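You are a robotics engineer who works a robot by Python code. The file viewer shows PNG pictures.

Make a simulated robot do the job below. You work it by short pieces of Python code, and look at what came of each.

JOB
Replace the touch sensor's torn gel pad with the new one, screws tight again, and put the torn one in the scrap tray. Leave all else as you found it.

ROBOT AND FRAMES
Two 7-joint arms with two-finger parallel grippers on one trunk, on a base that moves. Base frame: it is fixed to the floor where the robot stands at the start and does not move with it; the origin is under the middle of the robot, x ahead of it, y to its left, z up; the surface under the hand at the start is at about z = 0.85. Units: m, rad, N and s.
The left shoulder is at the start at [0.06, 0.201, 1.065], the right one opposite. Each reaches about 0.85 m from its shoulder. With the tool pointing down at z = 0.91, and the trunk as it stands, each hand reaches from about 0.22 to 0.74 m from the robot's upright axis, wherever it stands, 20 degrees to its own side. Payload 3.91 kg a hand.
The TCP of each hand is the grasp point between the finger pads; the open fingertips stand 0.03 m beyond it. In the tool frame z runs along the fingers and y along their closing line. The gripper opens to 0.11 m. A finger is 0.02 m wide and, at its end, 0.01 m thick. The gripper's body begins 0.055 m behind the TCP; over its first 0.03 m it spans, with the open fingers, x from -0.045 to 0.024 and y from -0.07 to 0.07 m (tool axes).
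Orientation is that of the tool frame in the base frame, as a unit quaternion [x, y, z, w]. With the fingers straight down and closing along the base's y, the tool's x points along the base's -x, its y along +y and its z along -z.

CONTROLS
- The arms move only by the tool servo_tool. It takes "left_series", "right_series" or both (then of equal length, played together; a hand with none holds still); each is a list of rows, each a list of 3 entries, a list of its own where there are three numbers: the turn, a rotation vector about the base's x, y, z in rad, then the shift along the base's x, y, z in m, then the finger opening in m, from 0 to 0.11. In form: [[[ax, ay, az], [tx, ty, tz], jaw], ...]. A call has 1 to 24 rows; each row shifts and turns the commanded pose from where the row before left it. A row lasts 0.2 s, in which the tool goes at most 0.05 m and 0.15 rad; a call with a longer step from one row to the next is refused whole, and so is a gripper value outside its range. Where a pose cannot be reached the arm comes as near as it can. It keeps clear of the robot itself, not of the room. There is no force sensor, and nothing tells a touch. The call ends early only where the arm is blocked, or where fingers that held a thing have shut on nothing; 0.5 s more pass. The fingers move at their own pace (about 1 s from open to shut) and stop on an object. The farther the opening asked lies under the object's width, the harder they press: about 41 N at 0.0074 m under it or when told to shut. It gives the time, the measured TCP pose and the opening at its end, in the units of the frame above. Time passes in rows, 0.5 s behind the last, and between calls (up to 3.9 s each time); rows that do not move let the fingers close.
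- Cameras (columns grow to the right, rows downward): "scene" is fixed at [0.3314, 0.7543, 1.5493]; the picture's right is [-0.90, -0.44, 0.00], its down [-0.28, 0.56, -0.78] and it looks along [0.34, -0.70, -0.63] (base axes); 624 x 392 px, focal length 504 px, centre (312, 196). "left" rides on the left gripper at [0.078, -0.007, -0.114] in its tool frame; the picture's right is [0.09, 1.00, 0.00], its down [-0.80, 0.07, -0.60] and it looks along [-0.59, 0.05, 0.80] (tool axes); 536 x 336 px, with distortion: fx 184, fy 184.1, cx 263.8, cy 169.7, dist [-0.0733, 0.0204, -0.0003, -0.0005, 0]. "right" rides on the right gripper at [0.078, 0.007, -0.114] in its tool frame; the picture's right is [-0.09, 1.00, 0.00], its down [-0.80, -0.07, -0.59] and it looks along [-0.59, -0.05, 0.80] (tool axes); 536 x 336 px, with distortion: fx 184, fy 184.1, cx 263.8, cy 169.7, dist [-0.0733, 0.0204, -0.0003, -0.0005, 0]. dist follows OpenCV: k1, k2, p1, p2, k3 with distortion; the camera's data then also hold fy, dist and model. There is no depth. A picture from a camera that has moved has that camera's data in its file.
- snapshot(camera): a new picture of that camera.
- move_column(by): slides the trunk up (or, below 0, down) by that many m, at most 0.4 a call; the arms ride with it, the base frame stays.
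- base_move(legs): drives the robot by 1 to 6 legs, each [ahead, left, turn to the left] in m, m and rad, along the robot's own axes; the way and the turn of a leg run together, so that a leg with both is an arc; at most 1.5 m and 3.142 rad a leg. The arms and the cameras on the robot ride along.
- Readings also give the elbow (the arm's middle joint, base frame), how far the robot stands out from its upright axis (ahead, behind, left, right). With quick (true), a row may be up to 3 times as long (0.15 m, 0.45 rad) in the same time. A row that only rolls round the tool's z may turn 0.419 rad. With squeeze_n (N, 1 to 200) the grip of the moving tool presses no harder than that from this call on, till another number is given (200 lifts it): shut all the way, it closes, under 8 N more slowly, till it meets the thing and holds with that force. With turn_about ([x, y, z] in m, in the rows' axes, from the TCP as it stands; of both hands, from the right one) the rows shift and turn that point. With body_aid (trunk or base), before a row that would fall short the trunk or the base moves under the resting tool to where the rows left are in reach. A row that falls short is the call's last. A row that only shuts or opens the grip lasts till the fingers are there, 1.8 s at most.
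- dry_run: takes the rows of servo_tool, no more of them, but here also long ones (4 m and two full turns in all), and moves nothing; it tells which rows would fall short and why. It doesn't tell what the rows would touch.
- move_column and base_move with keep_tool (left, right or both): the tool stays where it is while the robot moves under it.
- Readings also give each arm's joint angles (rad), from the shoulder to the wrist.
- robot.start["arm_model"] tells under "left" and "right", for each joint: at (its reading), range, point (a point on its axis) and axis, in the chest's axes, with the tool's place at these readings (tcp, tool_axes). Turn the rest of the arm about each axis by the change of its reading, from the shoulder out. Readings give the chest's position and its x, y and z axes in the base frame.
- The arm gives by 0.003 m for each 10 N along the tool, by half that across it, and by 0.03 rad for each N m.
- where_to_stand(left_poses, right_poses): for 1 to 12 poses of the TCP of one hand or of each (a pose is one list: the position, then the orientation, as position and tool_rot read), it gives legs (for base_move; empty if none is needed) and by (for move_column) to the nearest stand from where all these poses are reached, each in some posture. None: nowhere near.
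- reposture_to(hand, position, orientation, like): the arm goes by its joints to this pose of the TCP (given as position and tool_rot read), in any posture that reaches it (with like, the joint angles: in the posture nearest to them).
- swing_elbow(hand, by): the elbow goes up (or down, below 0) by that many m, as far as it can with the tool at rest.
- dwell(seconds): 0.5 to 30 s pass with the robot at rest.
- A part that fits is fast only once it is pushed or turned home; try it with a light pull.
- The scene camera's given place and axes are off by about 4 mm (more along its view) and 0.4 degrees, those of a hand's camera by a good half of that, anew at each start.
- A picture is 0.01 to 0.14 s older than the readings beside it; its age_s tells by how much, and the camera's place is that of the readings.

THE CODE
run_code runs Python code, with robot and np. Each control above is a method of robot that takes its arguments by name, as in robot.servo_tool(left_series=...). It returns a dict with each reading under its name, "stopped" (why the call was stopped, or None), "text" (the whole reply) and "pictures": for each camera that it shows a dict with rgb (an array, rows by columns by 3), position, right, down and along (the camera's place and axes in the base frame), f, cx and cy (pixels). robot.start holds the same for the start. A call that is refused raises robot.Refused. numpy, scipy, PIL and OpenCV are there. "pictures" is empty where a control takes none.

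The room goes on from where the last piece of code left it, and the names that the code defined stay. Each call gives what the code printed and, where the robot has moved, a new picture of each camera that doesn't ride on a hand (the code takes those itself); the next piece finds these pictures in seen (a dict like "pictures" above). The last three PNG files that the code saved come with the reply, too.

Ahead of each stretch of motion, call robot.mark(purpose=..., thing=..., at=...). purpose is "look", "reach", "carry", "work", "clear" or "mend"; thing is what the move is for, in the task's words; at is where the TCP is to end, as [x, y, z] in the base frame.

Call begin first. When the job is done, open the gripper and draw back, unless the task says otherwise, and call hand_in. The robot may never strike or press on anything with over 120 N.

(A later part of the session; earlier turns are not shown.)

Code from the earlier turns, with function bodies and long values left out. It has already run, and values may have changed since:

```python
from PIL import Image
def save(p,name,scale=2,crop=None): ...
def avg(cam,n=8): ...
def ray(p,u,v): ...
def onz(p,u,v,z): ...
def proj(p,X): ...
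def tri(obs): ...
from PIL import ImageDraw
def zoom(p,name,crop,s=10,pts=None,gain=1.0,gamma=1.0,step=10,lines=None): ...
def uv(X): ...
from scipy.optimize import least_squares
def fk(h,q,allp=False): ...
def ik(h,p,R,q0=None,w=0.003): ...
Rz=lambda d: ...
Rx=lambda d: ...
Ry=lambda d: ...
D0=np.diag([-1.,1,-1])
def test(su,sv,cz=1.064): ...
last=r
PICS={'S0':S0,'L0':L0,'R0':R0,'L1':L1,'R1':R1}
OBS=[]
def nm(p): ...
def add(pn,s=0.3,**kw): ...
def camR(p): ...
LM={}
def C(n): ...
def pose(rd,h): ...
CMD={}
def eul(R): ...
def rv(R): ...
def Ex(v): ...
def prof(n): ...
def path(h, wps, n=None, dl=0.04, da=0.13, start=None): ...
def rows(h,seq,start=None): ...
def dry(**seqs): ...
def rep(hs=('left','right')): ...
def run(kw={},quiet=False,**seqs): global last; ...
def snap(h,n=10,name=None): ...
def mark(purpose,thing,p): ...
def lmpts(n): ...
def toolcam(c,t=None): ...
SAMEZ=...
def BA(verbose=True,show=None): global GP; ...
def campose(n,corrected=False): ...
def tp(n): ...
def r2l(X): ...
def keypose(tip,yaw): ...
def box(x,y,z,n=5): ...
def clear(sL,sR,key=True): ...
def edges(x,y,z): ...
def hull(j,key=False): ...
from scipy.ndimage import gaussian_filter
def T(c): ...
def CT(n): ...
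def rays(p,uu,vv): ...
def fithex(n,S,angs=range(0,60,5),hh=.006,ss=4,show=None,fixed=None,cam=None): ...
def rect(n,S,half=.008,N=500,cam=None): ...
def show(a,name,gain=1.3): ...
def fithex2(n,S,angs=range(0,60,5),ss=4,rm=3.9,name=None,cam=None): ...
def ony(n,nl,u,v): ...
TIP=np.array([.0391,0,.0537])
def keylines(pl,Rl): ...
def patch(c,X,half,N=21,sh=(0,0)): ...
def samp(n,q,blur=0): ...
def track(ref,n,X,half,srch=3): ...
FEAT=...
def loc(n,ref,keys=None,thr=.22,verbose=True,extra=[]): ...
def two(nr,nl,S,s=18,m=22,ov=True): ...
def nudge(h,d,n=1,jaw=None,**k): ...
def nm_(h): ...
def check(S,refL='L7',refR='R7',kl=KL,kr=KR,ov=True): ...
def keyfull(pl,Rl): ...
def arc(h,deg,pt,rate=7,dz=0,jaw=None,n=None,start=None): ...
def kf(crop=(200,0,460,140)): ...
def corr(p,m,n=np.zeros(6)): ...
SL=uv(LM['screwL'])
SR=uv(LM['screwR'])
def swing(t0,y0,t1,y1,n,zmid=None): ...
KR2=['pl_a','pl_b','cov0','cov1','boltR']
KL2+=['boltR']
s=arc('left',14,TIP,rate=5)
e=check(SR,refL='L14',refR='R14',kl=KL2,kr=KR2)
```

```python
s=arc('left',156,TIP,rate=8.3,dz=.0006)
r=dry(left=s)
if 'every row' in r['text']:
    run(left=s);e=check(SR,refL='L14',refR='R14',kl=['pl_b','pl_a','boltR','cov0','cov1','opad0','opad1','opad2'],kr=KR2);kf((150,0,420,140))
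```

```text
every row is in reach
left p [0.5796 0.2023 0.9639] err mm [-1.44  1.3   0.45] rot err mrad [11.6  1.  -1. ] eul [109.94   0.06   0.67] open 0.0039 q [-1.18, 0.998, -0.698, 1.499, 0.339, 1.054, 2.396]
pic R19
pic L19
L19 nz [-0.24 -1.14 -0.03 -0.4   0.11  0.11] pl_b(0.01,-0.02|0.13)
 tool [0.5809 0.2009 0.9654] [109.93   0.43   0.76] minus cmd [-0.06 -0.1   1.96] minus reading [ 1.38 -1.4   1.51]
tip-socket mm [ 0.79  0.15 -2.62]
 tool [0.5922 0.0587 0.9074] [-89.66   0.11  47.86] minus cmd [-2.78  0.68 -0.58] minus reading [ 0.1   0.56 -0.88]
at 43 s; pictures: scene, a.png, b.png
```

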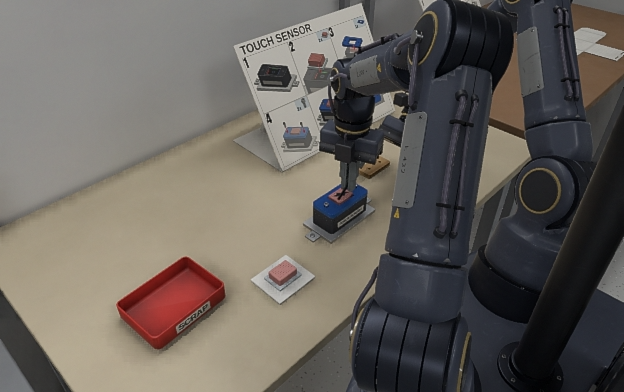

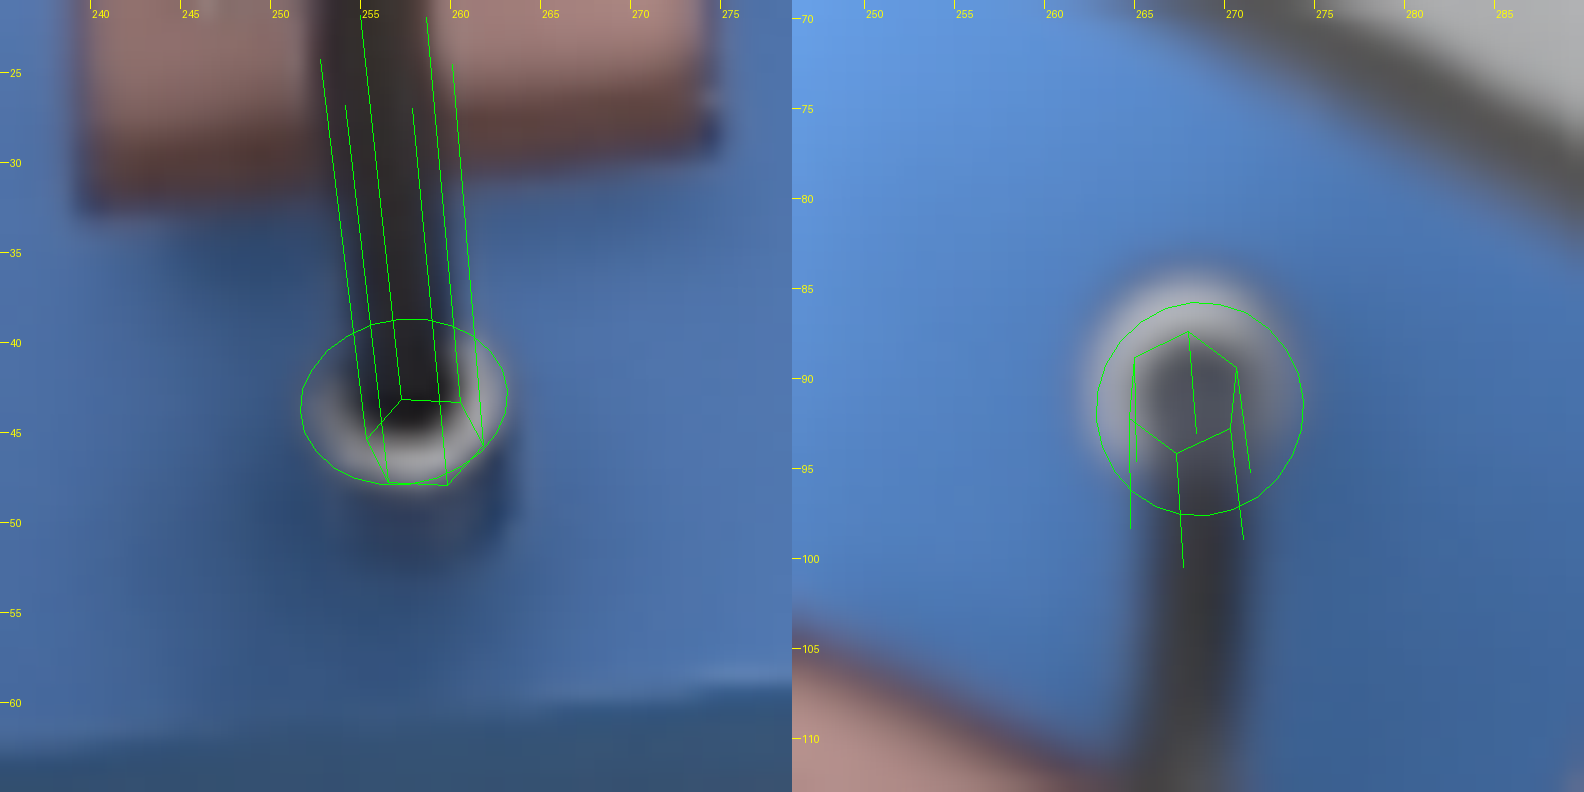

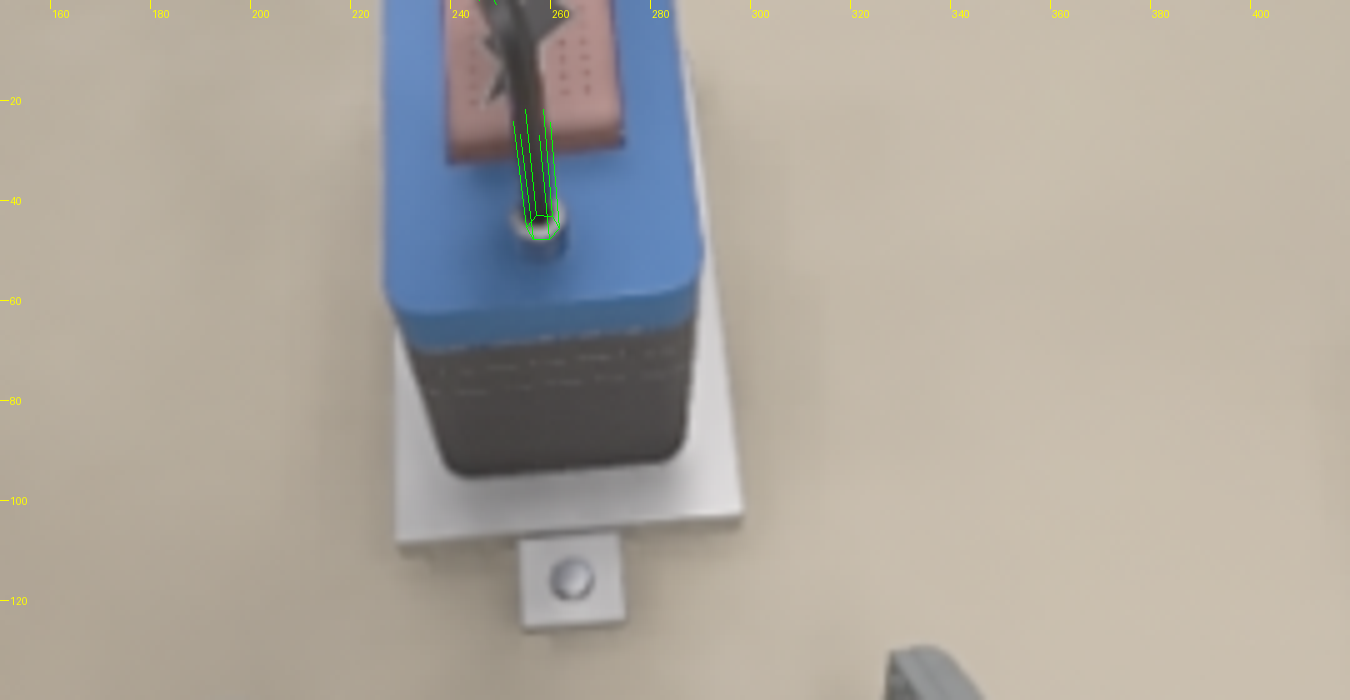

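```python
p,R,_=CMD['left']
PARK=[np.array([.46,.70,1.02]),Rz(20)@D0]
sL=path('left',[(p+[0,0,.012],R,0.)],n=2)
sL+=path('left',[(p+[0,.02,.04],Rz(105)@D0,0.),(PARK[0],PARK[1],0.)],start=sL[-1])
OFFR=np.array([-.0025,.0005,-.0003])
tgtR=np.array([SR[0],SR[1],.952])-OFFR
sR=[CMD['right']]*5+path('right',[([.595,.11,.958],Rx(22)@Rz(-95)@D0,.03),(tgtR,Rz(-100)@D0,.0135)],dl=.03,da=.11)
print(len(sL),len(sR));clear(sL,sR)
n=max(len(sL),len(sR));pad=lambda s:s+[s[-1]]*(n-len(s))
dry(left=pad(sL),right=pad(sR))
```

```text
18 15
hands/left-sensor/right-sensor/right-table mm
 [[ 51  53  65  89 122 146 158 167 182 201 222 246 258 277 306 345 374 388]
 [  1   7  17  35  36  37  52  84 120 159 198 238 277 308 340 375 402 415]
 [ 67  67  67  67  67  59  51  40  31  26  19  13   9   7   7   7   7   7]
 [ 29  29  29  29  29  33  40  50  60  71  74  73  72  71  71  71  71  71]]
every row is in reach
at 43 s; pictures: scene
```

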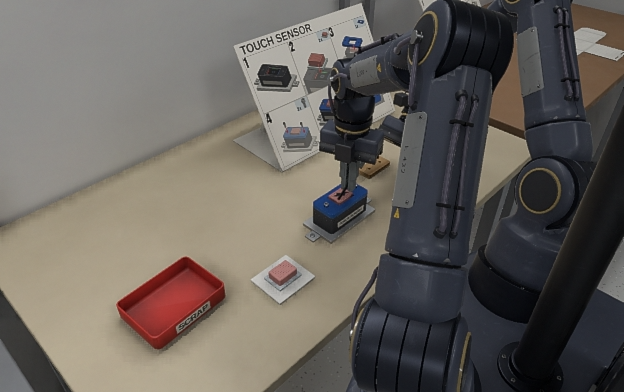

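```python
mark('reach','screw',tgtR)
run(left=sL,right=sR)
snap('right',16)
n=nm_('R');pr,Rr=loc(n,'R7',['tearC','opad0','opad1','opad2','opad3','cov2','cov3','cov0','cov1','pl_a','pl_b']);print('screw in tool',Rr.T@(SR-pr))
zoom(PICS[n],'a.png',(190,0,350,195),7,gamma=.7,pts=lmpts(n));print(last['text'])
```

```text
left p [0.4609 0.7    1.0208] err mm [0.95 0.   0.8 ] rot err mrad [ 1.2  2.5 -4.9] eul [19.72  0.15  0.07] open 0.0039 q [-0.817, -0.246, -1.138, 2.046, -0.614, 1.159, 0.269]
right p [0.5938 0.1651 0.9549] err mm [-1.81  0.86  2.6 ] rot err mrad [-4.5  3.9 -4.4] eul [-100.25    0.23   -0.26] open 0.0235 q [-0.651, 0.557, -0.525, 1.892, -0.105, 0.826, 2.004]
pic R20
R20 nz [ 1.71 -0.1  -2.03  0.89 -1.01  1.42] tearC(-0.10,0.10|0.12) opad0(0.23,-0.02|0.21) pl_a(0.05,-0.99|0.13)
 tool [0.5939 0.1647 0.9518] [-100.11    0.21   -0.17] minus cmd [-1.66  0.54 -0.47] minus reading [ 0.15 -0.32 -3.07]
screw in tool [-0.0001 -0.0007  0.0381]
t: 47.3
left_position: [0.6547, 0.5233, 1.0208]
left_tool_rot: [-0.015, 1.0, 0.001, -0.001]
left_opening: 0.0039
left_joint angles: [-0.817, -0.246, -1.138, 2.046, -0.614, 1.159, 0.269]
left_elbow: [0.3745, 0.5918, 1.3513]
right_position: [0.6157, -0.0265, 0.9549]
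right_tool_rot: [0.858, 0.513, -0.003, 0.0]
right_opening: 0.0235
right_joint angles: [-0.651, 0.557, -0.525, 1.892, -0.105, 0.826, 2.004]
right_elbow: [0.3829, -0.0112, 1.3729]
left joints allow a turn about the tool's z of: [3.84, -2.793]
right joints allow a turn about the tool's z of: [2.094, -5.76]
trunk travel left (down, up): [-0.509, 0.081]
robot x, y, heading: [0.2574, 0.2401, -0.318]
stands out: [0.484, 0.287, 0.455, 0.297]
chest position: [0.2566, 0.2409, 1.0642]
chest axes: [[0.9499, -0.3127, -0.0012], [0.3127, 0.9499, -0.0008], [0.0014, 0.0003, 1.0]]
at 48 s; pictures: scene, a.png
```

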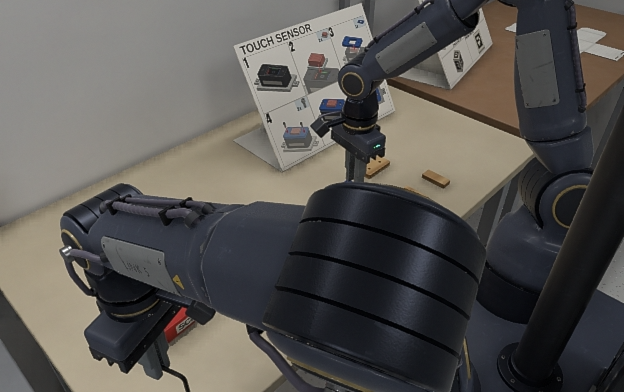

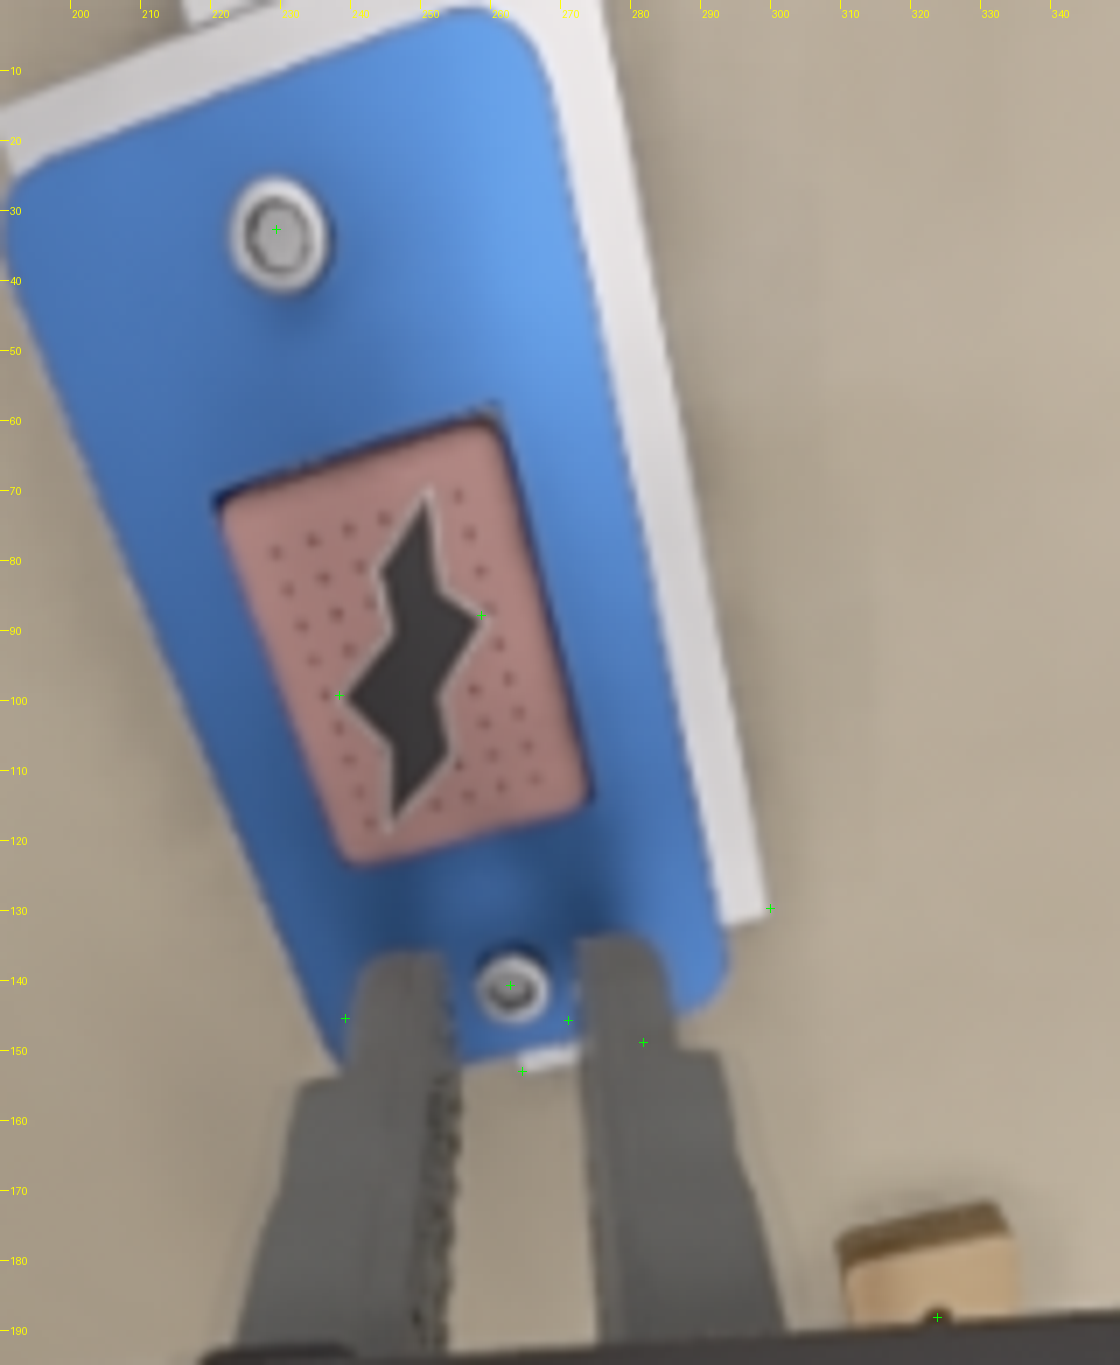

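```python
def circfit(n,S,R=.0049,arcs=None,cam=None,chan=(1,.3,-.3),verbose=False):
    # centre of the bright head top against the blue, by radial edges
    c=cam or CT(n);S=np.array(S,float)
    for it in range(4):
        A=np.radians(np.arange(0,360,10));rr=np.arange(R-.0014,R+.0016,.00005);E_=[]
        for a in A:
            d=np.array([np.cos(a),np.sin(a),0]);I=samp(n,proj(c,S+rr[:,None]*d)-.5)@np.array(chan);g=np.gradient(I);i=g.argmin()
            if 0<i<len(rr)-1: E_.append((d[0],d[1],rr[i],-g[i]))
        E_=np.array(E_);w=E_[:,3]/E_[:,3].max()
        s=least_squares(lambda x:(E_[:,:2]@x[:2]+x[2]-E_[:,2]*1e3)*w,[0,0,R*1e3],loss='soft_l1',f_scale=.1);S[:2]+=s.x[:2]*1e-3
    if verbose: print('circ',n,S,'R %.2f rms %.2f'%(s.x[2],np.sqrt(np.mean(s.fun**2))),proj(c,S)[0])
    return proj(c,S)[0]
up=np.array([0,0,.00035])
for n_ in ('R7',): circfit(n_,SL,verbose=True);circfit(n_,SR,verbose=True)
qL=circfit('R20',SL+up,verbose=True);qR=circfit('R20',SR+up,verbose=True)
pr,Rr=loc('R20','R7',['tearC'],extra=[('L',SL+up,qL,.1),('R',SR+up,qR,.1),('h2',uv(LM['hole2']),np.array([323.8,188.4]),.4),('pla',uv(LM['pl_a']),np.array([300.2,130.6]),.4)])
print('screw in tool',Rr.T@(SR+up-pr))
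fithex2('R20',SL+up,name='a.png');fithex2('R20',SR+up,name='b.png');
```

```text
circ R7 [0.593  0.2504 0.9136] R 4.68 rms 0.08 [257.7085  17.9582]
circ R7 [0.5931 0.1648 0.9137] R 4.61 rms 0.06 [264.2205 122.0938]
circ R20 [0.5931 0.2498 0.914 ] R 4.54 rms 0.06 [229.7776  33.7795]
circ R20 [0.5931 0.164  0.9141] R 4.79 rms 0.06 [263.1522 141.6193]
R20 nz [ 1.92  0.48 -2.15  0.74 -0.67  1.35] L(-0.04,-0.01|0.05) R(-0.00,-0.08|0.05) h2(0.26,0.06|0.42) pla(-0.06,-0.40|0.42) tearC(0.16,0.86|0.12)
 tool [0.5939 0.1653 0.9517] [-100.12    0.22   -0.18] minus cmd [-1.68  1.14 -0.57] minus reading [ 0.13  0.28 -3.17]
screw in tool [-0.0006 -0.0006  0.0376]
R20 0:10.4 5:10.3 10:10.8 15:12.4 20:12.3 25:12.2 30:12.2 35:12.1 40:11.5 45:11.3 50:10.6 55:10.5
 fit cx,cy,ang,af,depth,blur [-0.51 -0.07  5.44  5.65  4.07  1.13] rms 10.31
 centre [0.5926 0.2504 0.914 ] [229.0817  34.1343]
R20 0:3.8 5:3.7 10:4.0 15:5.0 20:5.3 25:5.3 30:5.2 35:5.0 40:4.7 45:4.5 50:4.3 55:4.0
 fit cx,cy,ang,af,depth,blur [-0.03 -0.08  3.03  5.67  3.84  0.47] rms 3.70
 centre [0.593  0.1646 0.9141] [263.1405 141.6183]
at 48 s; pictures: a.png, b.png
```

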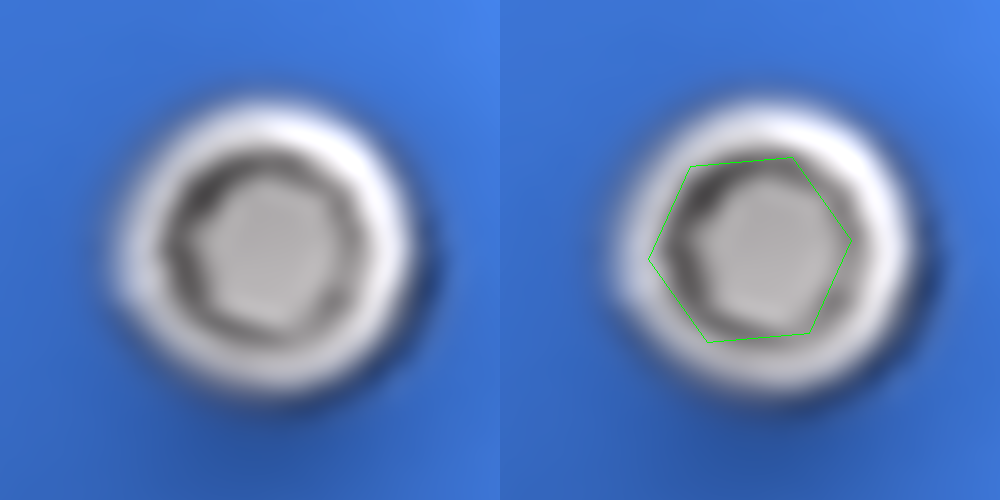

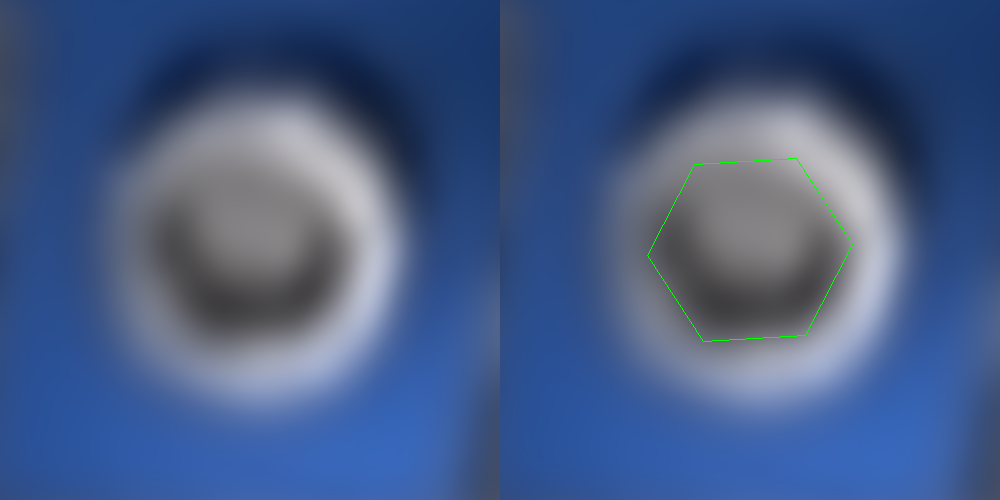

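```python
def fithex3(n,S,angs=range(0,60,5),ss=4,rm=3.9,name=None,geo=(5.15,3.3,3.0,.8),free=False):
    c=CT(n);u0,v0=proj(c,S)[0]
    m=11;x0,y0=int(u0)-m,max(int(v0)-m,0);N=2*m+1
    img=c['rgb'][y0:y0+N,x0:x0+N]@[.3,.59,.11];g=(np.arange(N*ss)+.5)/ss
    uu,vv=np.meshgrid(x0+g,y0+g);d=rays(c,uu,vv);o=c['position'];sl=d[...,:2]/-d[...,2:]
    Pz=(o[:2]+sl*(o[2]-S[2])-S[:2])*1e3
    ds=lambda a:a.reshape(N,ss,N,ss).mean((1,3))
    mask=ds(np.linalg.norm(Pz,axis=2))<rm
    sg=lambda a:np.clip(.5+a/.2,0,1)
    def model(x):
        cx,cy,an,s,af,rc,dep,k=x;P=Pz-[cx,cy];ph=np.arctan2(P[...,1],P[...,0]);r=np.linalg.norm(P,axis=2)
        nn=np.array([[np.cos(a),np.sin(a)] for a in np.radians(an+30+60*np.arange(6))])
        top=sg(4.7-r);ins=sg(rc-r);Pm=P+sl*k*(rc-af/2)*.8
        dd=af/2-Pm@nn.T;hx=sg(dd.min(2))*ins;cone=ins-hx
        tt=np.where(sl@nn.T>1e-4,np.maximum(dd,0.01)/np.maximum(sl@nn.T,1e-4),1e3)
        fl=np.minimum(sg((af/2-(P+sl*dep)@nn.T).min(2)),hx)
        w=np.exp(-(tt-tt.min(2,keepdims=True))/.15);w/=w.sum(2,keepdims=True)
        ring=top-ins
        L=[ring*10,hx*10,(1-top)*10,cone*10,fl*5]+[b*f(j*ph) for b in(ring,cone*2) for j in(1,2,3) for f in(np.cos,np.sin)]+[(hx-fl)*w[...,i] for i in range(6)]
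        A=np.stack([ds(gaussian_filter(l,abs(s)*ss,mode='nearest')) for l in L],2)
        Am=A[mask];co=np.linalg.solve(Am.T@Am+.03*np.eye(len(L)),Am.T@img[mask]);return A@co
    x00=np.array([0,0,0,.5 if n[0]=='R' else 1.1,*geo])
    def res(x): return np.r_[(model(x)-img)[mask].ravel(),(x-x00)*[5,5,0,20,10,10,3,5]]
    out=[];fr=[0,1,3]
    for a in angs:
        def f(y): z=x00.copy();z[2]=a;z[fr]=y;return res(z)
        s=least_squares(f,x00[fr]+.01,max_nfev=10,x_scale=.1);z=x00.copy();z[fr]=s.x;z[2]=a;out.append((np.sqrt(np.mean(s.fun**2)),z))
    print(n,' '.join('%d:%.1f'%(a,o_[0]) for a,o_ in zip(angs,out)))
    z=min(out,key=lambda t:t[0])[1]+.001;k=8 if free else 4
    s=least_squares(lambda y:res(np.r_[y,z[k:]]),z[:k],x_scale=[.1,.1,3,.1,.1,.1,.5,.2][:k],max_nfev=20);print(' fit cx,cy,ang,blur,af,rc,dep,k',np.round(s.x,2),'rms %.2f'%np.sqrt(np.mean(s.fun**2)))
    X=S+[s.x[0]/1e3,s.x[1]/1e3,0];print(' centre',X,proj(c,X)[0])
    if name:
        im=Image.fromarray(np.clip(np.hstack([rect(n,X,cam=c)]*2)*1.3,0,255).astype(np.uint8));dr=ImageDraw.Draw(im);r_=geo[0]/np.sqrt(3)*250/8
        dr.line([(750+r_*np.cos(a),250-r_*np.sin(a)) for a in np.radians(s.x[2]+60*np.arange(7))],fill=(0,255,0));im.save(name)
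    return s.x,proj(c,X)[0]
fithex3('R20',SL+up,free=True,name='a.png');fithex3('R7',SR,free=True);fithex3('R20',SR+up,name='b.png');fithex3('R7',SL);fithex3('R13',SL+up);fithex3('R13',SR);
```

```text
R20 0:5.2 5:5.9 10:6.4 15:6.7 20:6.7 25:6.4 30:5.9 35:5.2 40:4.4 45:3.9 50:4.0 55:4.6
 fit cx,cy,ang,blur,af,rc,dep,k [-0.01 -0.05 46.41  0.42  5.01  3.2   3.32  0.37] rms 3.40
 centre [0.5931 0.2504 0.914 ] [229.7485  33.8599]
R7 0:4.2 5:4.2 10:4.1 15:4.2 20:4.2 25:4.2 30:4.1 35:4.1 40:4.1 45:4.1 50:4.2 55:4.1
 fit cx,cy,ang,blur,af,rc,dep,k [-0.04  0.19 57.04  0.45  4.85  3.1   2.59  0.18] rms 3.54
 centre [0.593  0.1649 0.9137] [264.176  122.0019]
R20 0:1.8 5:1.9 10:2.0 15:2.3 20:2.4 25:2.5 30:2.5 35:2.3 40:2.2 45:2.1 50:2.0 55:1.8
 fit cx,cy,ang,blur,af,rc,dep,k [-0.13 -0.2  -0.97  0.55] rms 1.74
 centre [0.5929 0.1645 0.9141] [263.0739 141.7499]
R7 0:4.2 5:4.1 10:4.1 15:4.3 20:4.6 25:4.8 30:5.0 35:5.0 40:5.0 45:4.9 50:4.7 55:4.5
 fit cx,cy,ang,blur,af,rc,dep,k [-0.17  0.16  4.76  0.81] rms 4.09
 centre [0.5929 0.2506 0.9136] [257.5858  17.7616]
R13 0:4.0 5:3.9 10:3.8 15:3.8 20:3.9 25:4.1 30:4.2 35:4.2 40:4.2 45:4.2 50:4.2 55:4.1
 fit cx,cy,ang,blur,af,rc,dep,k [-0.45 -0.74 13.67  0.85] rms 3.80
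 centre [0.5927 0.2497 0.914 ] [257.4533  16.3096]
R13 0:3.4 5:3.5 10:4.0 15:4.5 20:5.1 25:9.5 30:9.9 35:5.6 40:5.2 45:4.7 50:4.1 55:3.6
 fit cx,cy,ang,blur,af,rc,dep,k [-0.99 -0.44  0.76  0.65] rms 3.40
 centre [0.5921 0.1643 0.9137] [262.825  121.5196]
at 48 s; pictures: a.png, b.png
```

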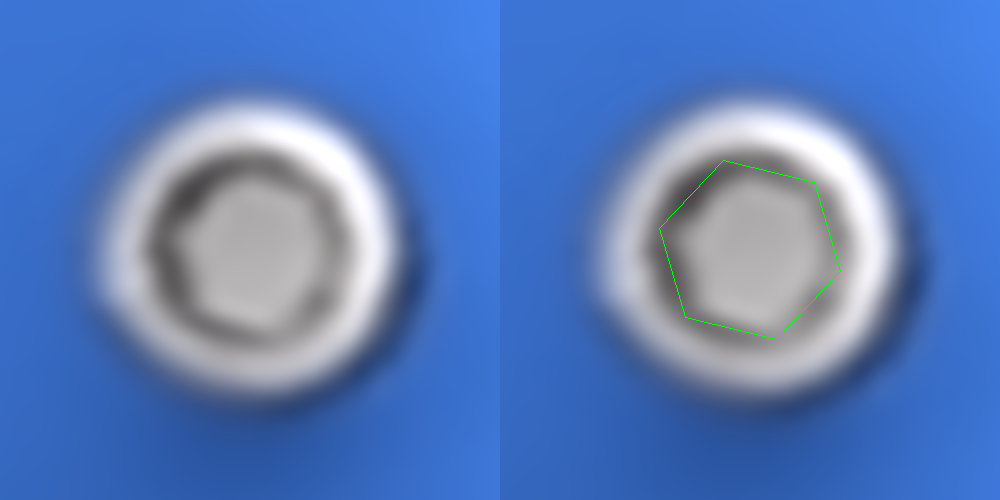

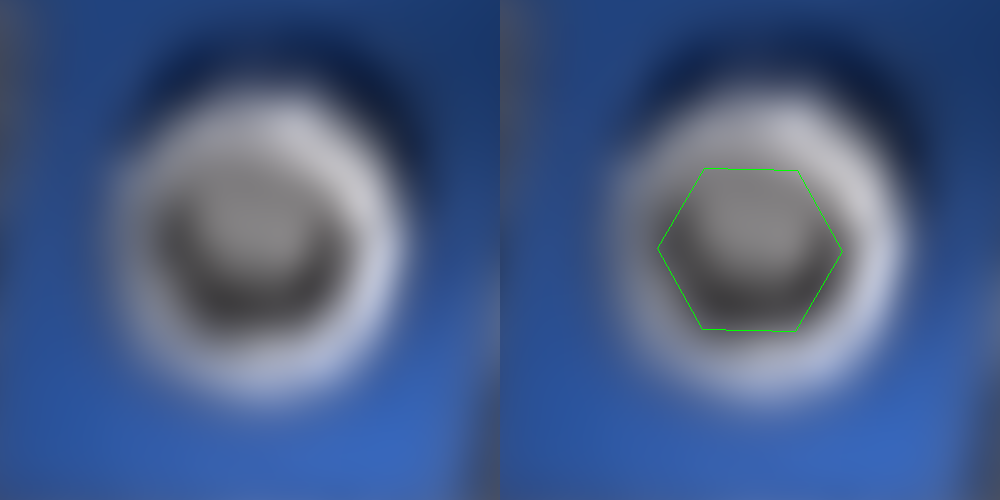

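```python
p,R,_=CMD['right']
t=p+R@[-.0005,-.0006,.0123]
mark('reach','screw',t)
run(right=path('right',[(t,None,None)],n=2))
tc=toolcam('R')
snap('right')
n=nm_('R');FEAT['sL']=(SL+up,.007);FEAT['hole2']=(uv(LM['hole2']),.012)
pr,Rr=loc(n,'R20',['tearC','sL','opad0','opad1','opad2','opad3','cov2','cov3','pl_a']);print('screw in tool',Rr.T@(SR+up-pr))
q=circfit(n,SR+up,verbose=True);print(onz(tc,*q,(Rr.T@(SR+up-pr))[2]))
zoom(PICS[n],'a.png',(225,115,305,185),12,gamma=.6,pts=lmpts(n))
```

```text
right p [0.5934 0.1637 0.9402] err mm [-1.53 -0.14  0.2 ] rot err mrad [-4.5  3.9 -4.4] eul [-100.25    0.23   -0.26] open 0.0144 q [-0.635, 0.579, -0.52, 1.906, -0.098, 0.785, 1.997]
pic R21
R21 nz [ 1.09  1.03 -0.66  1.29 -0.17 -1.2 ] tearC(0.04,0.00|0.08) sL(0.11,-0.06|0.16) opad0(-0.03,-0.20|0.09) opad1(-0.03,0.01|0.07) opad2(0.04,0.07|0.07) opad3(0.01,0.04|0.09) cov3(-0.23,-0.03|0.16) pl_a(-0.05,-0.02|0.14)
 tool [0.5927 0.1646 0.9404] [-100.09    0.17   -0.25] minus cmd [-2.17  0.79  0.4 ] minus reading [-0.65  0.93  0.2 ]
screw in tool [0.0003 0.0004 0.0263]
circ R21 [0.5931 0.1646 0.9141] R 4.71 rms 0.07 [264.1202 146.6848]
[0.0002 0.0004 0.0263]
at 49 s; pictures: scene, a.png
```

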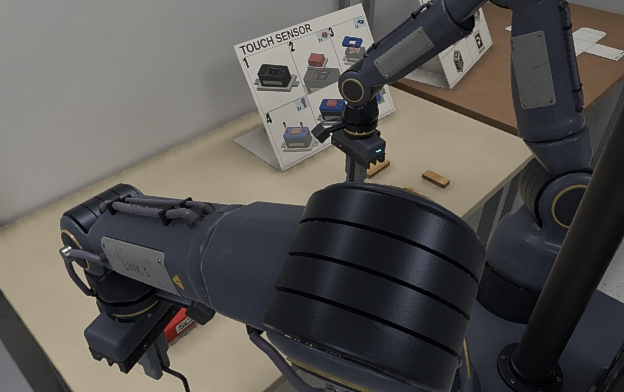

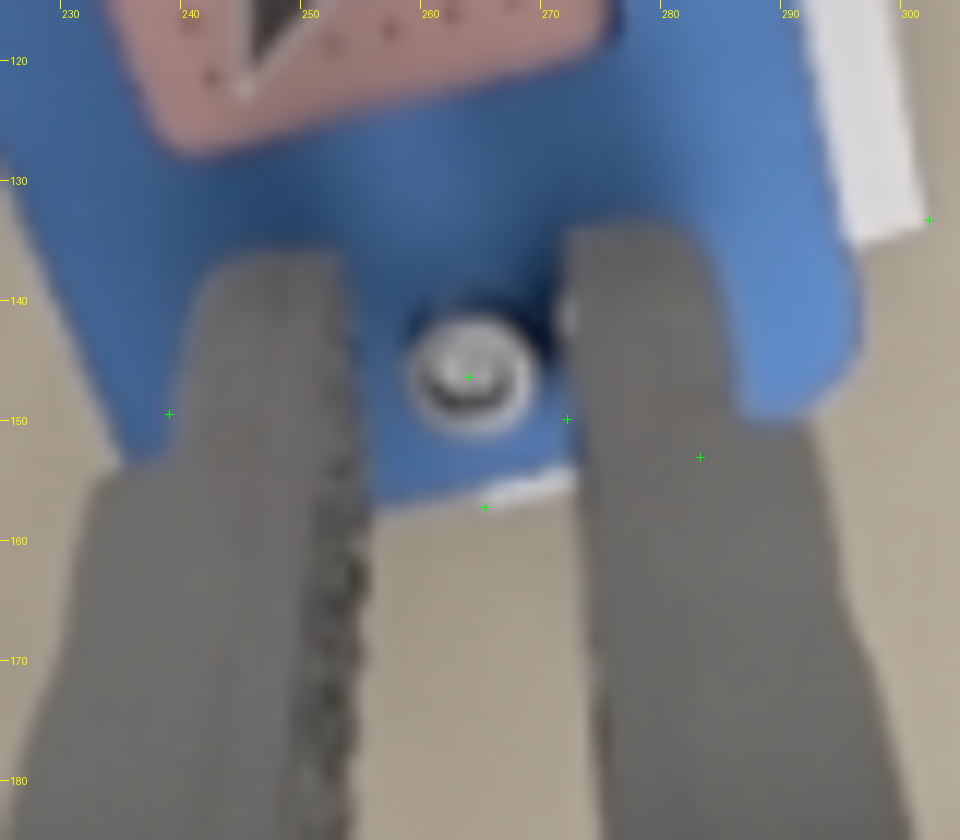

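```python
O3=np.zeros(3)
p,R,_=CMD['right']
t=p+R@[.00015,.0002,.001]
s=[[t,R,.0135],[t,R,0.]]
s2=arc('right',300,O3,rate=23.5,dz=.001,start=s[-1]);print(len(s2))
r=dry(right=s+s2)
mark('work','screw',s2[-1][0])
try:
    run(right=s+s2,kw=dict(squeeze_n=20))
    snap('right');n=nm_('R');print(last['text'])
    zoom(PICS[n],'a.png',(200,70,330,195),9,gamma=.6,pts=lmpts(n))
except robot.Refused as ex: print('refused',ex)
```

```text
15
every row is in reach
right p [0.5932 0.1635 0.94  ] err mm [-1.91 -0.41  0.  ] rot err mrad [3.1 3.2 1.1] eul [-159.94    0.18    0.18] open 0.0089 q [0.271, 0.614, 0.651, 1.908, -0.831, 1.033, -2.637]
pic R22
t: 53.5
left_position: [0.6545, 0.5231, 1.0208]
left_tool_rot: [-0.016, 1.0, 0.0, -0.002]
left_opening: 0.0039
left_joint angles: [-0.84, -0.26, -1.15, 2.046, -0.628, 1.168, 0.283]
left_elbow: [0.3762, 0.595, 1.3517]
right_position: [0.6147, -0.0278, 0.94]
right_tool_rot: [1.0, 0.018, -0.001, -0.002]
right_opening: 0.0089
right_joint angles: [0.271, 0.614, 0.651, 1.908, -0.831, 1.033, -2.637]
right_elbow: [0.3858, -0.1668, 1.3041]
right joints allow a turn about the tool's z of: [6.283, -0.524]
trunk travel left (down, up): [-0.509, 0.081]
robot x, y, heading: [0.2574, 0.2401, -0.318]
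stands out: [0.525, 0.287, 0.455, 0.421]
chest position: [0.2566, 0.2405, 1.0642]
chest axes: [[0.9498, -0.3128, -0.0013], [0.3128, 0.9498, -0.0005], [0.0014, 0.0001, 1.0]]
at 54 s; pictures: scene, a.png
```

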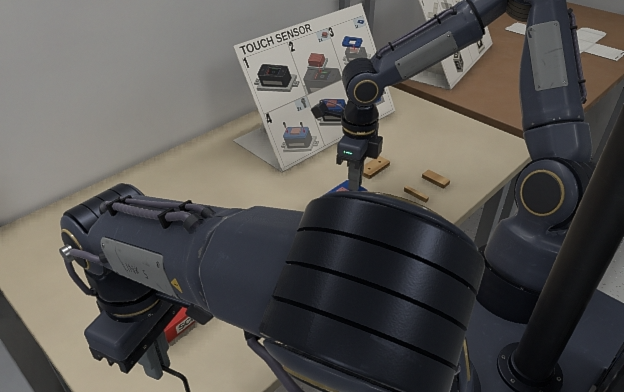

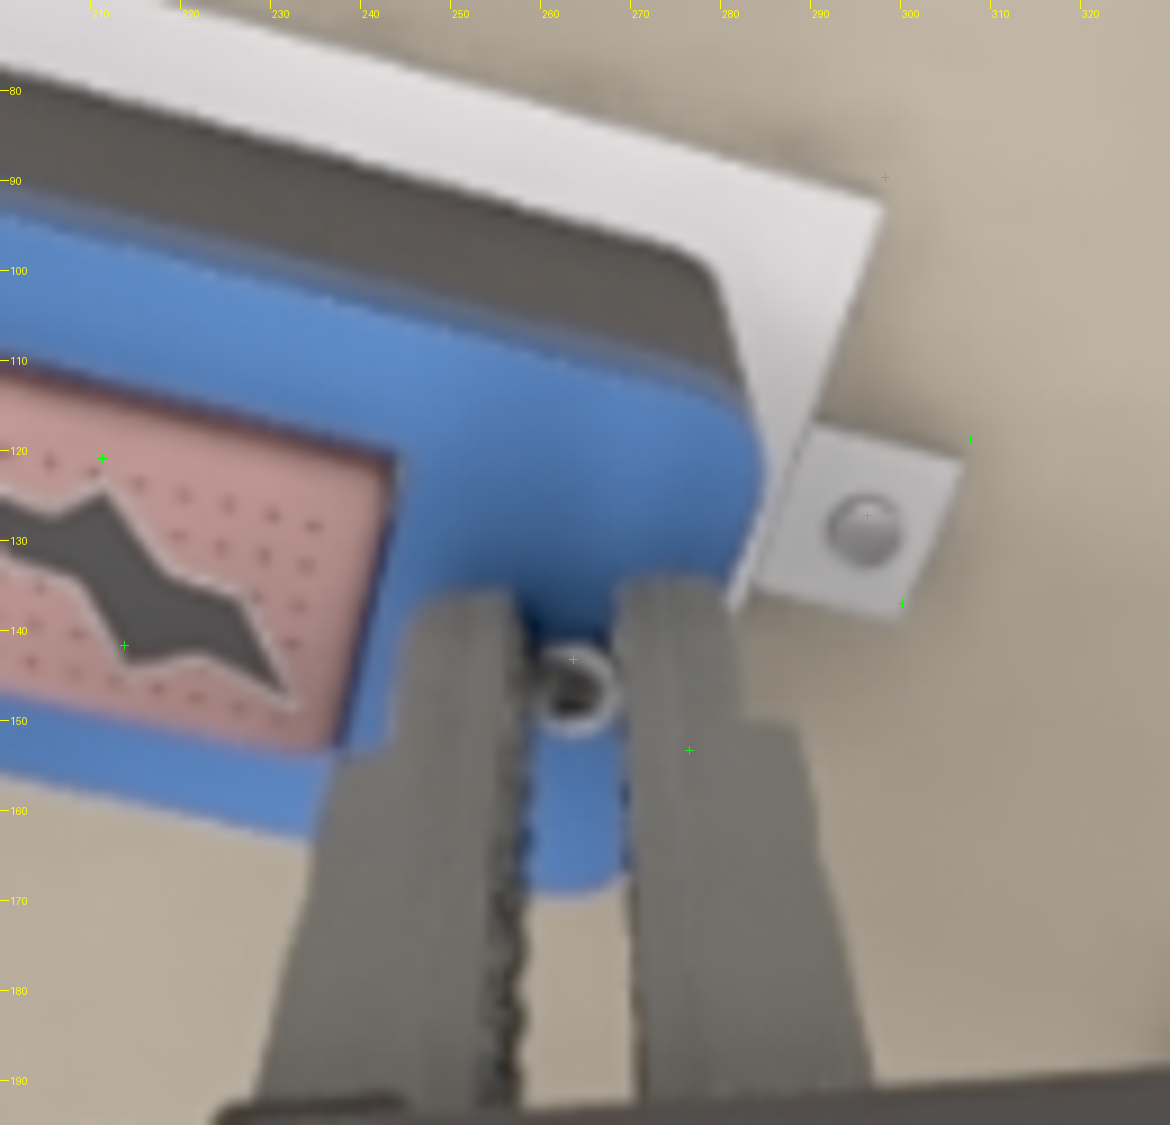

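```python
add('R22',pl_a=(298.3,92.4),tabR_a=(307.2,121),tabR_b=(300,139.2),boltR=(296,128.8),tear=(211.5,123.7),tear2=(214,144.4))
add('R20',tear=(259.5,88.5),tear2=(238.5,99.6),pl_a=(300.2,130.6),hole2=(323.8,188.4))
add('R20',.15,sL1=tuple(qL),sR1=tuple(qR));add('L13',.2,sL1=(267.8,85.0));add('R21',.15,sR1=(264.1,146.7),sL1=tuple(circfit('R21',SL+up)));add('R21',pl_a=(302.6,134))
add('R14',.2,screwR=(257.3,43.3));add('R14',pl_b=(229,108.5),pl_a=(298.7,102.3),boltR=(264.2,115.6),tabR_b=(254.6,125.6),tabR_a=(275.3,123.9))
SAMEZ.append(['sL1','sR1'])
BA(show=['screwR','screwL','sR1','sL1','hole1','hole2','pl_a','pl_b','pl_c','pl_d','tear','pad_a','card_a'])
def headz(n,q,S):
    o,d=ray(CT(n),*q);t=((S[:2]-o[:2])@d[:2])/(d[:2]@d[:2]);X=o+t*d;return X
SL=uv(LM['screwL']);SR=uv(LM['screwR']);tc=toolcam('R');tl=toolcam('L')
print((headz('R22',(263.5,146.5),SR)-SR)*1e3,(headz('R21',(264.1,146.7),SR)-SR)*1e3,tp('R22')[0],tp('R21')[0])
```

```text
L0 px rms 0.31 camnoise [ 0.32 -0.2   0.62 -1.4  -0.5  -0.53] tool-reading [-0.08 -0.48 -0.08 -2.19 -1.02 -0.15]
L1 px rms 0.29 camnoise [ 0.11 -0.34  0.25 -0.46  1.77  0.39] tool-reading [-0.67 -0.27 -0.19 -2.78 -0.62 -0.7 ]
L13 px rms 0.15 camnoise [-1.04 -0.93 -0.3  -2.37 -0.67 -0.44] tool-reading [-0.11 -0.24  0.18 -0.63  2.99 -0.41]
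L2 px rms 0.35 camnoise [ 0.36  1.09 -0.23  1.8  -0.96 -0.19] tool-reading [0.06 0.22 0.16 2.26 0.16 1.37]
L4 px rms 0.16 camnoise [-0.04  0.44 -0.31 -0.04  0.3  -0.33] tool-reading [ 0.1  -0.01  0.19  2.13  0.34  1.86]
L7 px rms 0.22 camnoise [-0.09  0.    0.21  1.9   1.01  0.9 ] tool-reading [ 0.29  0.49  0.11 -0.28 -1.67 -0.1 ]
R0 px rms 0.23 camnoise [-0.44  0.11  0.12 -1.41  1.21  1.4 ] tool-reading [ 0.63 -0.36 -0.18  0.67 -1.04 -2.09]
R1 px rms 0.23 camnoise [-1.5   0.4  -0.03  1.82  3.19 -0.75] tool-reading [-0.72 -0.39 -0.69 -0.32  4.18  1.63]
R14 px rms 0.17 camnoise [-1.22 -0.6   0.27  0.1   0.49  0.41] tool-reading [ 0.18  0.09 -0.27 -1.61  1.3   0.14]
R2 px rms 0.16 camnoise [ 0.03 -0.4  -0.34 -1.2  -0.97  0.12] tool-reading [-0.91  0.14  0.67  0.7   0.95 -0.94]
R20 px rms 0.19 camnoise [ 1.18  0.2  -0.89  0.39 -0.86  0.44] tool-reading [ 0.2  -0.01 -2.14  1.82 -0.68  0.61]
R21 px rms 0.15 camnoise [ 0.41  0.68 -0.12  1.06  0.09 -1.53] tool-reading [-0.29  0.78  0.52  0.51 -0.74  1.64]
R22 px rms 0.12 camnoise [ 1.3  -0.5  -0.13 -0.33 -0.79 -0.82] tool-reading [-0.65  0.67  0.41 -0.72 -0.19  2.29]
R3 px rms 0.15 camnoise [-0.04 -0.17 -0.11 -0.72  0.27  0.61] tool-reading [ 0.64  0.12 -0.19  1.01 -0.55 -1.  ]
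R4 px rms 0.18 camnoise [-0.58  0.71  0.2   1.03 -0.46  0.34] tool-reading [ 0.52 -0.24  0.21 -0.01  1.14  0.31]
R7 px rms 0.11 camnoise [ 0.69 -0.24  1.31 -0.37 -0.83 -0.53] tool-reading [ 0.43 -0.21 -0.09  1.27 -1.15  0.28]
L [-0.14 -0.06 -0.05 -0.21 -0.11 -0.05 -0.38 -0.06  0.01 -0.23 -0.09  0.01] [ 0.1   0.05  0.06  0.04  0.06 -0.07 -0.06  0.14]
R [-0.06  0.23 -0.1   0.22  0.01  0.23  0.02 -0.   -0.12 -0.42 -0.01  0.21] [-0.02 -0.11 -0.01 -0.07  0.01  0.02  0.14 -0.  ]
rms 0.6941321893875885 GP [  9.3646   0.9069  29.9377  23.788  -64.1485  24.9665  45.5641   0.       0.    ]
S [-0.8297  0.8949 -0.0001 -3.1204  2.5428 -0.4782] None
L [-0.0551 -1.4035  2.8185 -1.9734  2.823  -0.9462] [ 0.0773 -0.0065 -0.116  -0.5101 -0.4699  1.4285]
R [-0.1231  0.8337 -0.9775  0.6348  0.2779 -0.8299] [ 0.0787  0.0071 -0.1143 -0.4807 -0.5253  1.5984]
screwR [0.5931 0.1645 0.9138]
screwL [0.5931 0.2502 0.9137]
sR1 [0.5927 0.163  0.9122]
sL1 [0.5928 0.2502 0.9122]
hole1 [ 0.6528 -0.0019  0.8622]
hole2 [0.6529 0.0379 0.8622]
pl_a [0.6326 0.1381 0.857 ]
pl_b [0.5536 0.1373 0.8569]
pl_c [0.5535 0.2771 0.8567]
pl_d [0.6328 0.2772 0.8567]
tear [0.6024 0.2103 0.915 ]
pad_a [0.5692 0.386  0.8754]
card_a [0.5928 0.3627 0.8551]
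[ 0.0233 -0.0896  1.2029] [ 0.0797 -0.0218  0.9555] [0.5924 0.1639 0.9404] [0.5928 0.1643 0.9407]
at 54 s; pictures: none, as the robot has not moved
```

```python
OBS[:]=[o for o in OBS if o[0] not in('sR1','sL1')]+[('screwL',o[1],o[2],o[3],.2) for o in OBS if o[0]=='sL1']+[('screwR',o[1],o[2],o[3]-.2,.2) for o in OBS if o[0]=='sR1']
del LM['sR1'],LM['sL1'];SAMEZ.pop();BA(False)
SL=uv(LM['screwL']);SR=uv(LM['screwR']);tc=toolcam('R');tl=toolcam('L');print(SL,SR)
for k in ('pl_a','pl_b','pl_c','pl_d','boltR','tabR_a','tabR_b','tabL_c','tabL_d'): FEAT[k]=(uv(LM[k]),.008)
mark('work','screw',CMD['right'][0]+[0,0,.0015])
nudge('right',[0,0,1.5]);snap('right');n=nm_('R')
KE=['tearC','sL','opad1','opad2','opad3','cov1','cov2','pl_a','pl_d','tabR_a','tabR_b','boltR']
def headtrack(ref,n,q0,r=4.2):
    g=np.arange(-r,r+.1,.5);a,b=np.meshgrid(g,g);m=a*a+b*b<=r*r;q=np.stack([q0[0]+a[m],q0[1]+b[m]],1)-.5
    Tm=samp(ref,q);
    def res(d):
        I=samp(n,q+d);return np.concatenate([I[:,k]-np.polyval(np.polyfit(Tm[:,k],I[:,k],1),Tm[:,k]) for k in range(3)])
    return np.array(q0)+least_squares(res,[.01,.01]).x
loc(n,'R22',KE);print(tp('R22')[0]);q=headtrack('R22',n,(263.5,146.5),6);print(q,(headz(n,q,SR)-SR)*1e3,(headz('R22',(263.5,146.5),SR)-SR)*1e3)
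def pair(n1,n2,crop=(240,120,290,175),s=14,name='a.png',gamma=.6):
    o=[]
    for n in (n1,n2): zoom(PICS[n],name,crop,s,gamma=gamma,step=5 if s>10 else 10);o.append(np.array(Image.open(name)))
    Image.fromarray(np.hstack(o)).save(name)
pair('R22',n)
```

```text
[0.5931 0.2501 0.9137] [0.5931 0.1644 0.9139]
right p [0.5933 0.1634 0.94  ] err mm [-1.78 -0.48 -1.5 ] rot err mrad [ 2.5  5.1 -0.9] eul [-160.05    0.29    0.14] open 0.0089 q [0.271, 0.614, 0.651, 1.908, -0.829, 1.035, -2.637]
pic R23
R23 nz [ 1.25 -0.37 -0.09 -0.26 -0.92 -0.19] tearC(0.00,-0.03|0.04) sL(0.03,0.01|0.10) opad1(-0.00,-0.03|0.03) opad2(0.03,0.00|0.03) opad3(-0.00,-0.01|0.02) cov1(-0.01,0.05|0.03) cov2(-0.04,0.03|0.05) pl_a(0.03,0.02|0.04) pl_d(-0.01,-0.00|0.04) tabR_a(0.02,-0.03|0.06) tabR_b(-0.02,0.01|0.05)
 tool [0.5924 0.1639 0.9404] [-159.87    0.24    0.16] minus cmd [-2.71  0.01 -1.09] minus reading [-0.93  0.49  0.41]
[0.5924 0.164  0.9404]
[263.485  146.4844] [-0.0146  0.0567  0.9529] [-0.013   0.05    0.9492]
at 54 s; pictures: scene, a.png
```

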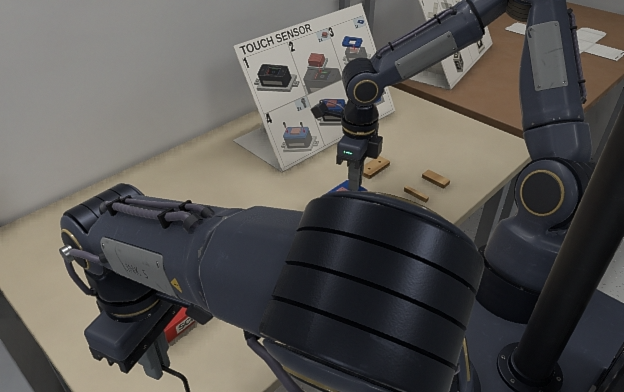

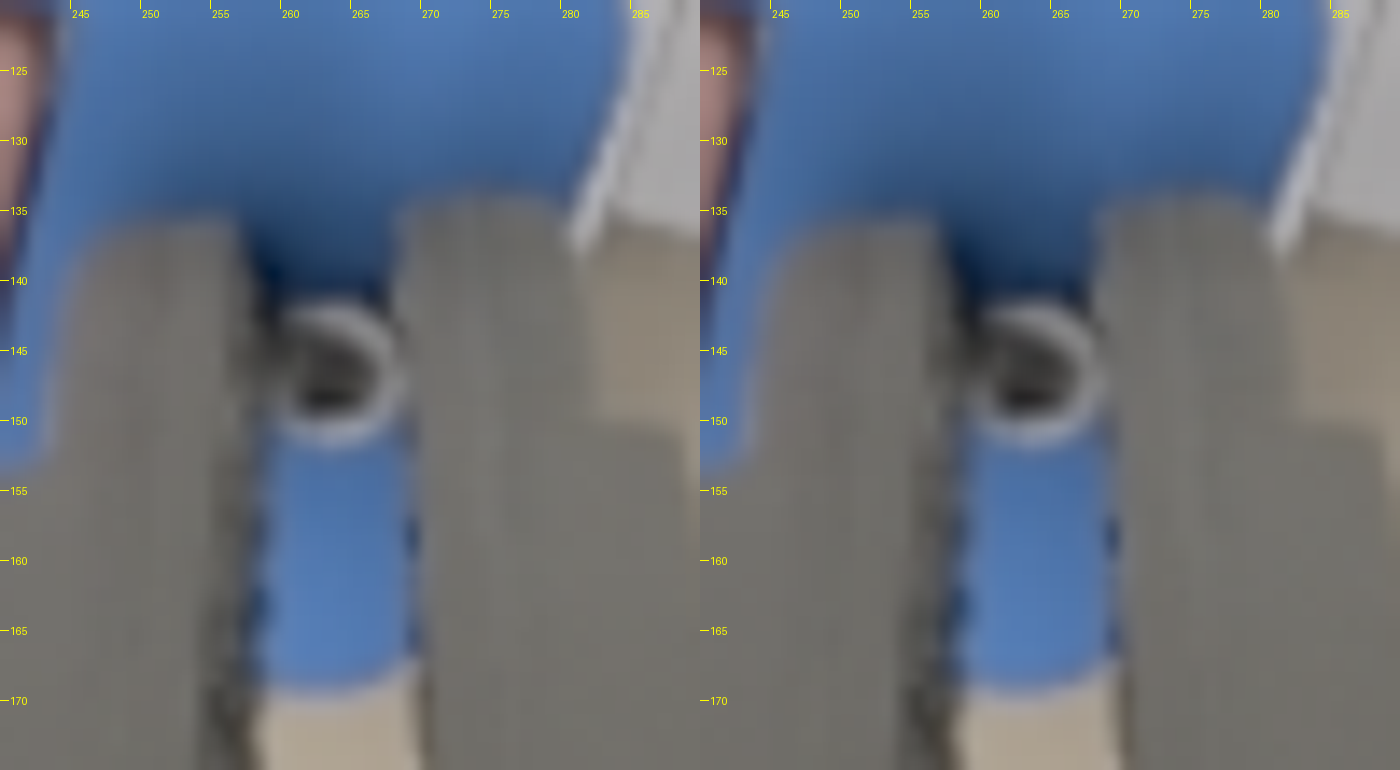

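```python
KS=['tearC','sL','opad0','opad1','opad2','opad3','cov2','cov3','pl_a']
def back(deg,dz,jaw=.0135):
    p,R,_=CMD['right'];s=[[p,R,jaw]];s+=arc('right',deg,O3,rate=23.5,dz=dz,start=s[-1]);run(right=s)
def fwd(deg,dz,sq=20):
    p,R,_=CMD['right'];s=[[p,R,0.]];s+=arc('right',deg,O3,rate=23.5,dz=dz,start=s[-1]);run(right=s,kw=dict(squeeze_n=sq))
back(-300,-.0018);snap('right');n1=nm_('R');loc(n1,'R21',KS,verbose=False);q=circfit(n1,SR+[0,0,.001]);print(q,(headz(n1,q,SR)-SR)*1e3,(headz('R21',(264.12,146.68),SR)-SR)*1e3)
fwd(300,.0023);snap('right');n=nm_('R');loc(n,'R22',KE,verbose=False);q=headtrack('R22',n,(263.5,146.5),5);print(q,(headz(n,q,SR)-SR)*1e3)
pair(n1,n)
```

```text
right p [0.5929 0.1642 0.9415] err mm [-2.25  0.32  1.8 ] rot err mrad [ 2.8  0.2 -2.6] eul [-100.15    0.01    0.16] open 0.0139 q [-0.628, 0.576, -0.515, 1.908, -0.096, 0.785, 1.99]
pic R24
 tool [0.593  0.1639 0.941 ] [-100.17    0.16    0.18] minus cmd [-2.07 -0.06  1.28] minus reading [ 0.18 -0.37 -0.52]
[263.808  146.6571] [ 0.0782 -0.0218  1.0873] [ 0.0736 -0.0201  0.1953]
right p [0.5934 0.1646 0.9441] err mm [-1.74  0.69  2.1 ] rot err mrad [0.6 4.4 1.1] eul [-159.94    0.25    0.03] open 0.0089 q [0.257, 0.606, 0.634, 1.904, -0.813, 1.033, -2.651]
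pic R25
 tool [0.5927 0.1641 0.9424] [-159.8     0.3     0.14] minus cmd [-2.36  0.15  0.36] minus reading [-0.62 -0.54 -1.74]
[263.6305 146.0155] [ 0.0046 -0.0175  1.4712]
at 62 s; pictures: scene, a.png
```

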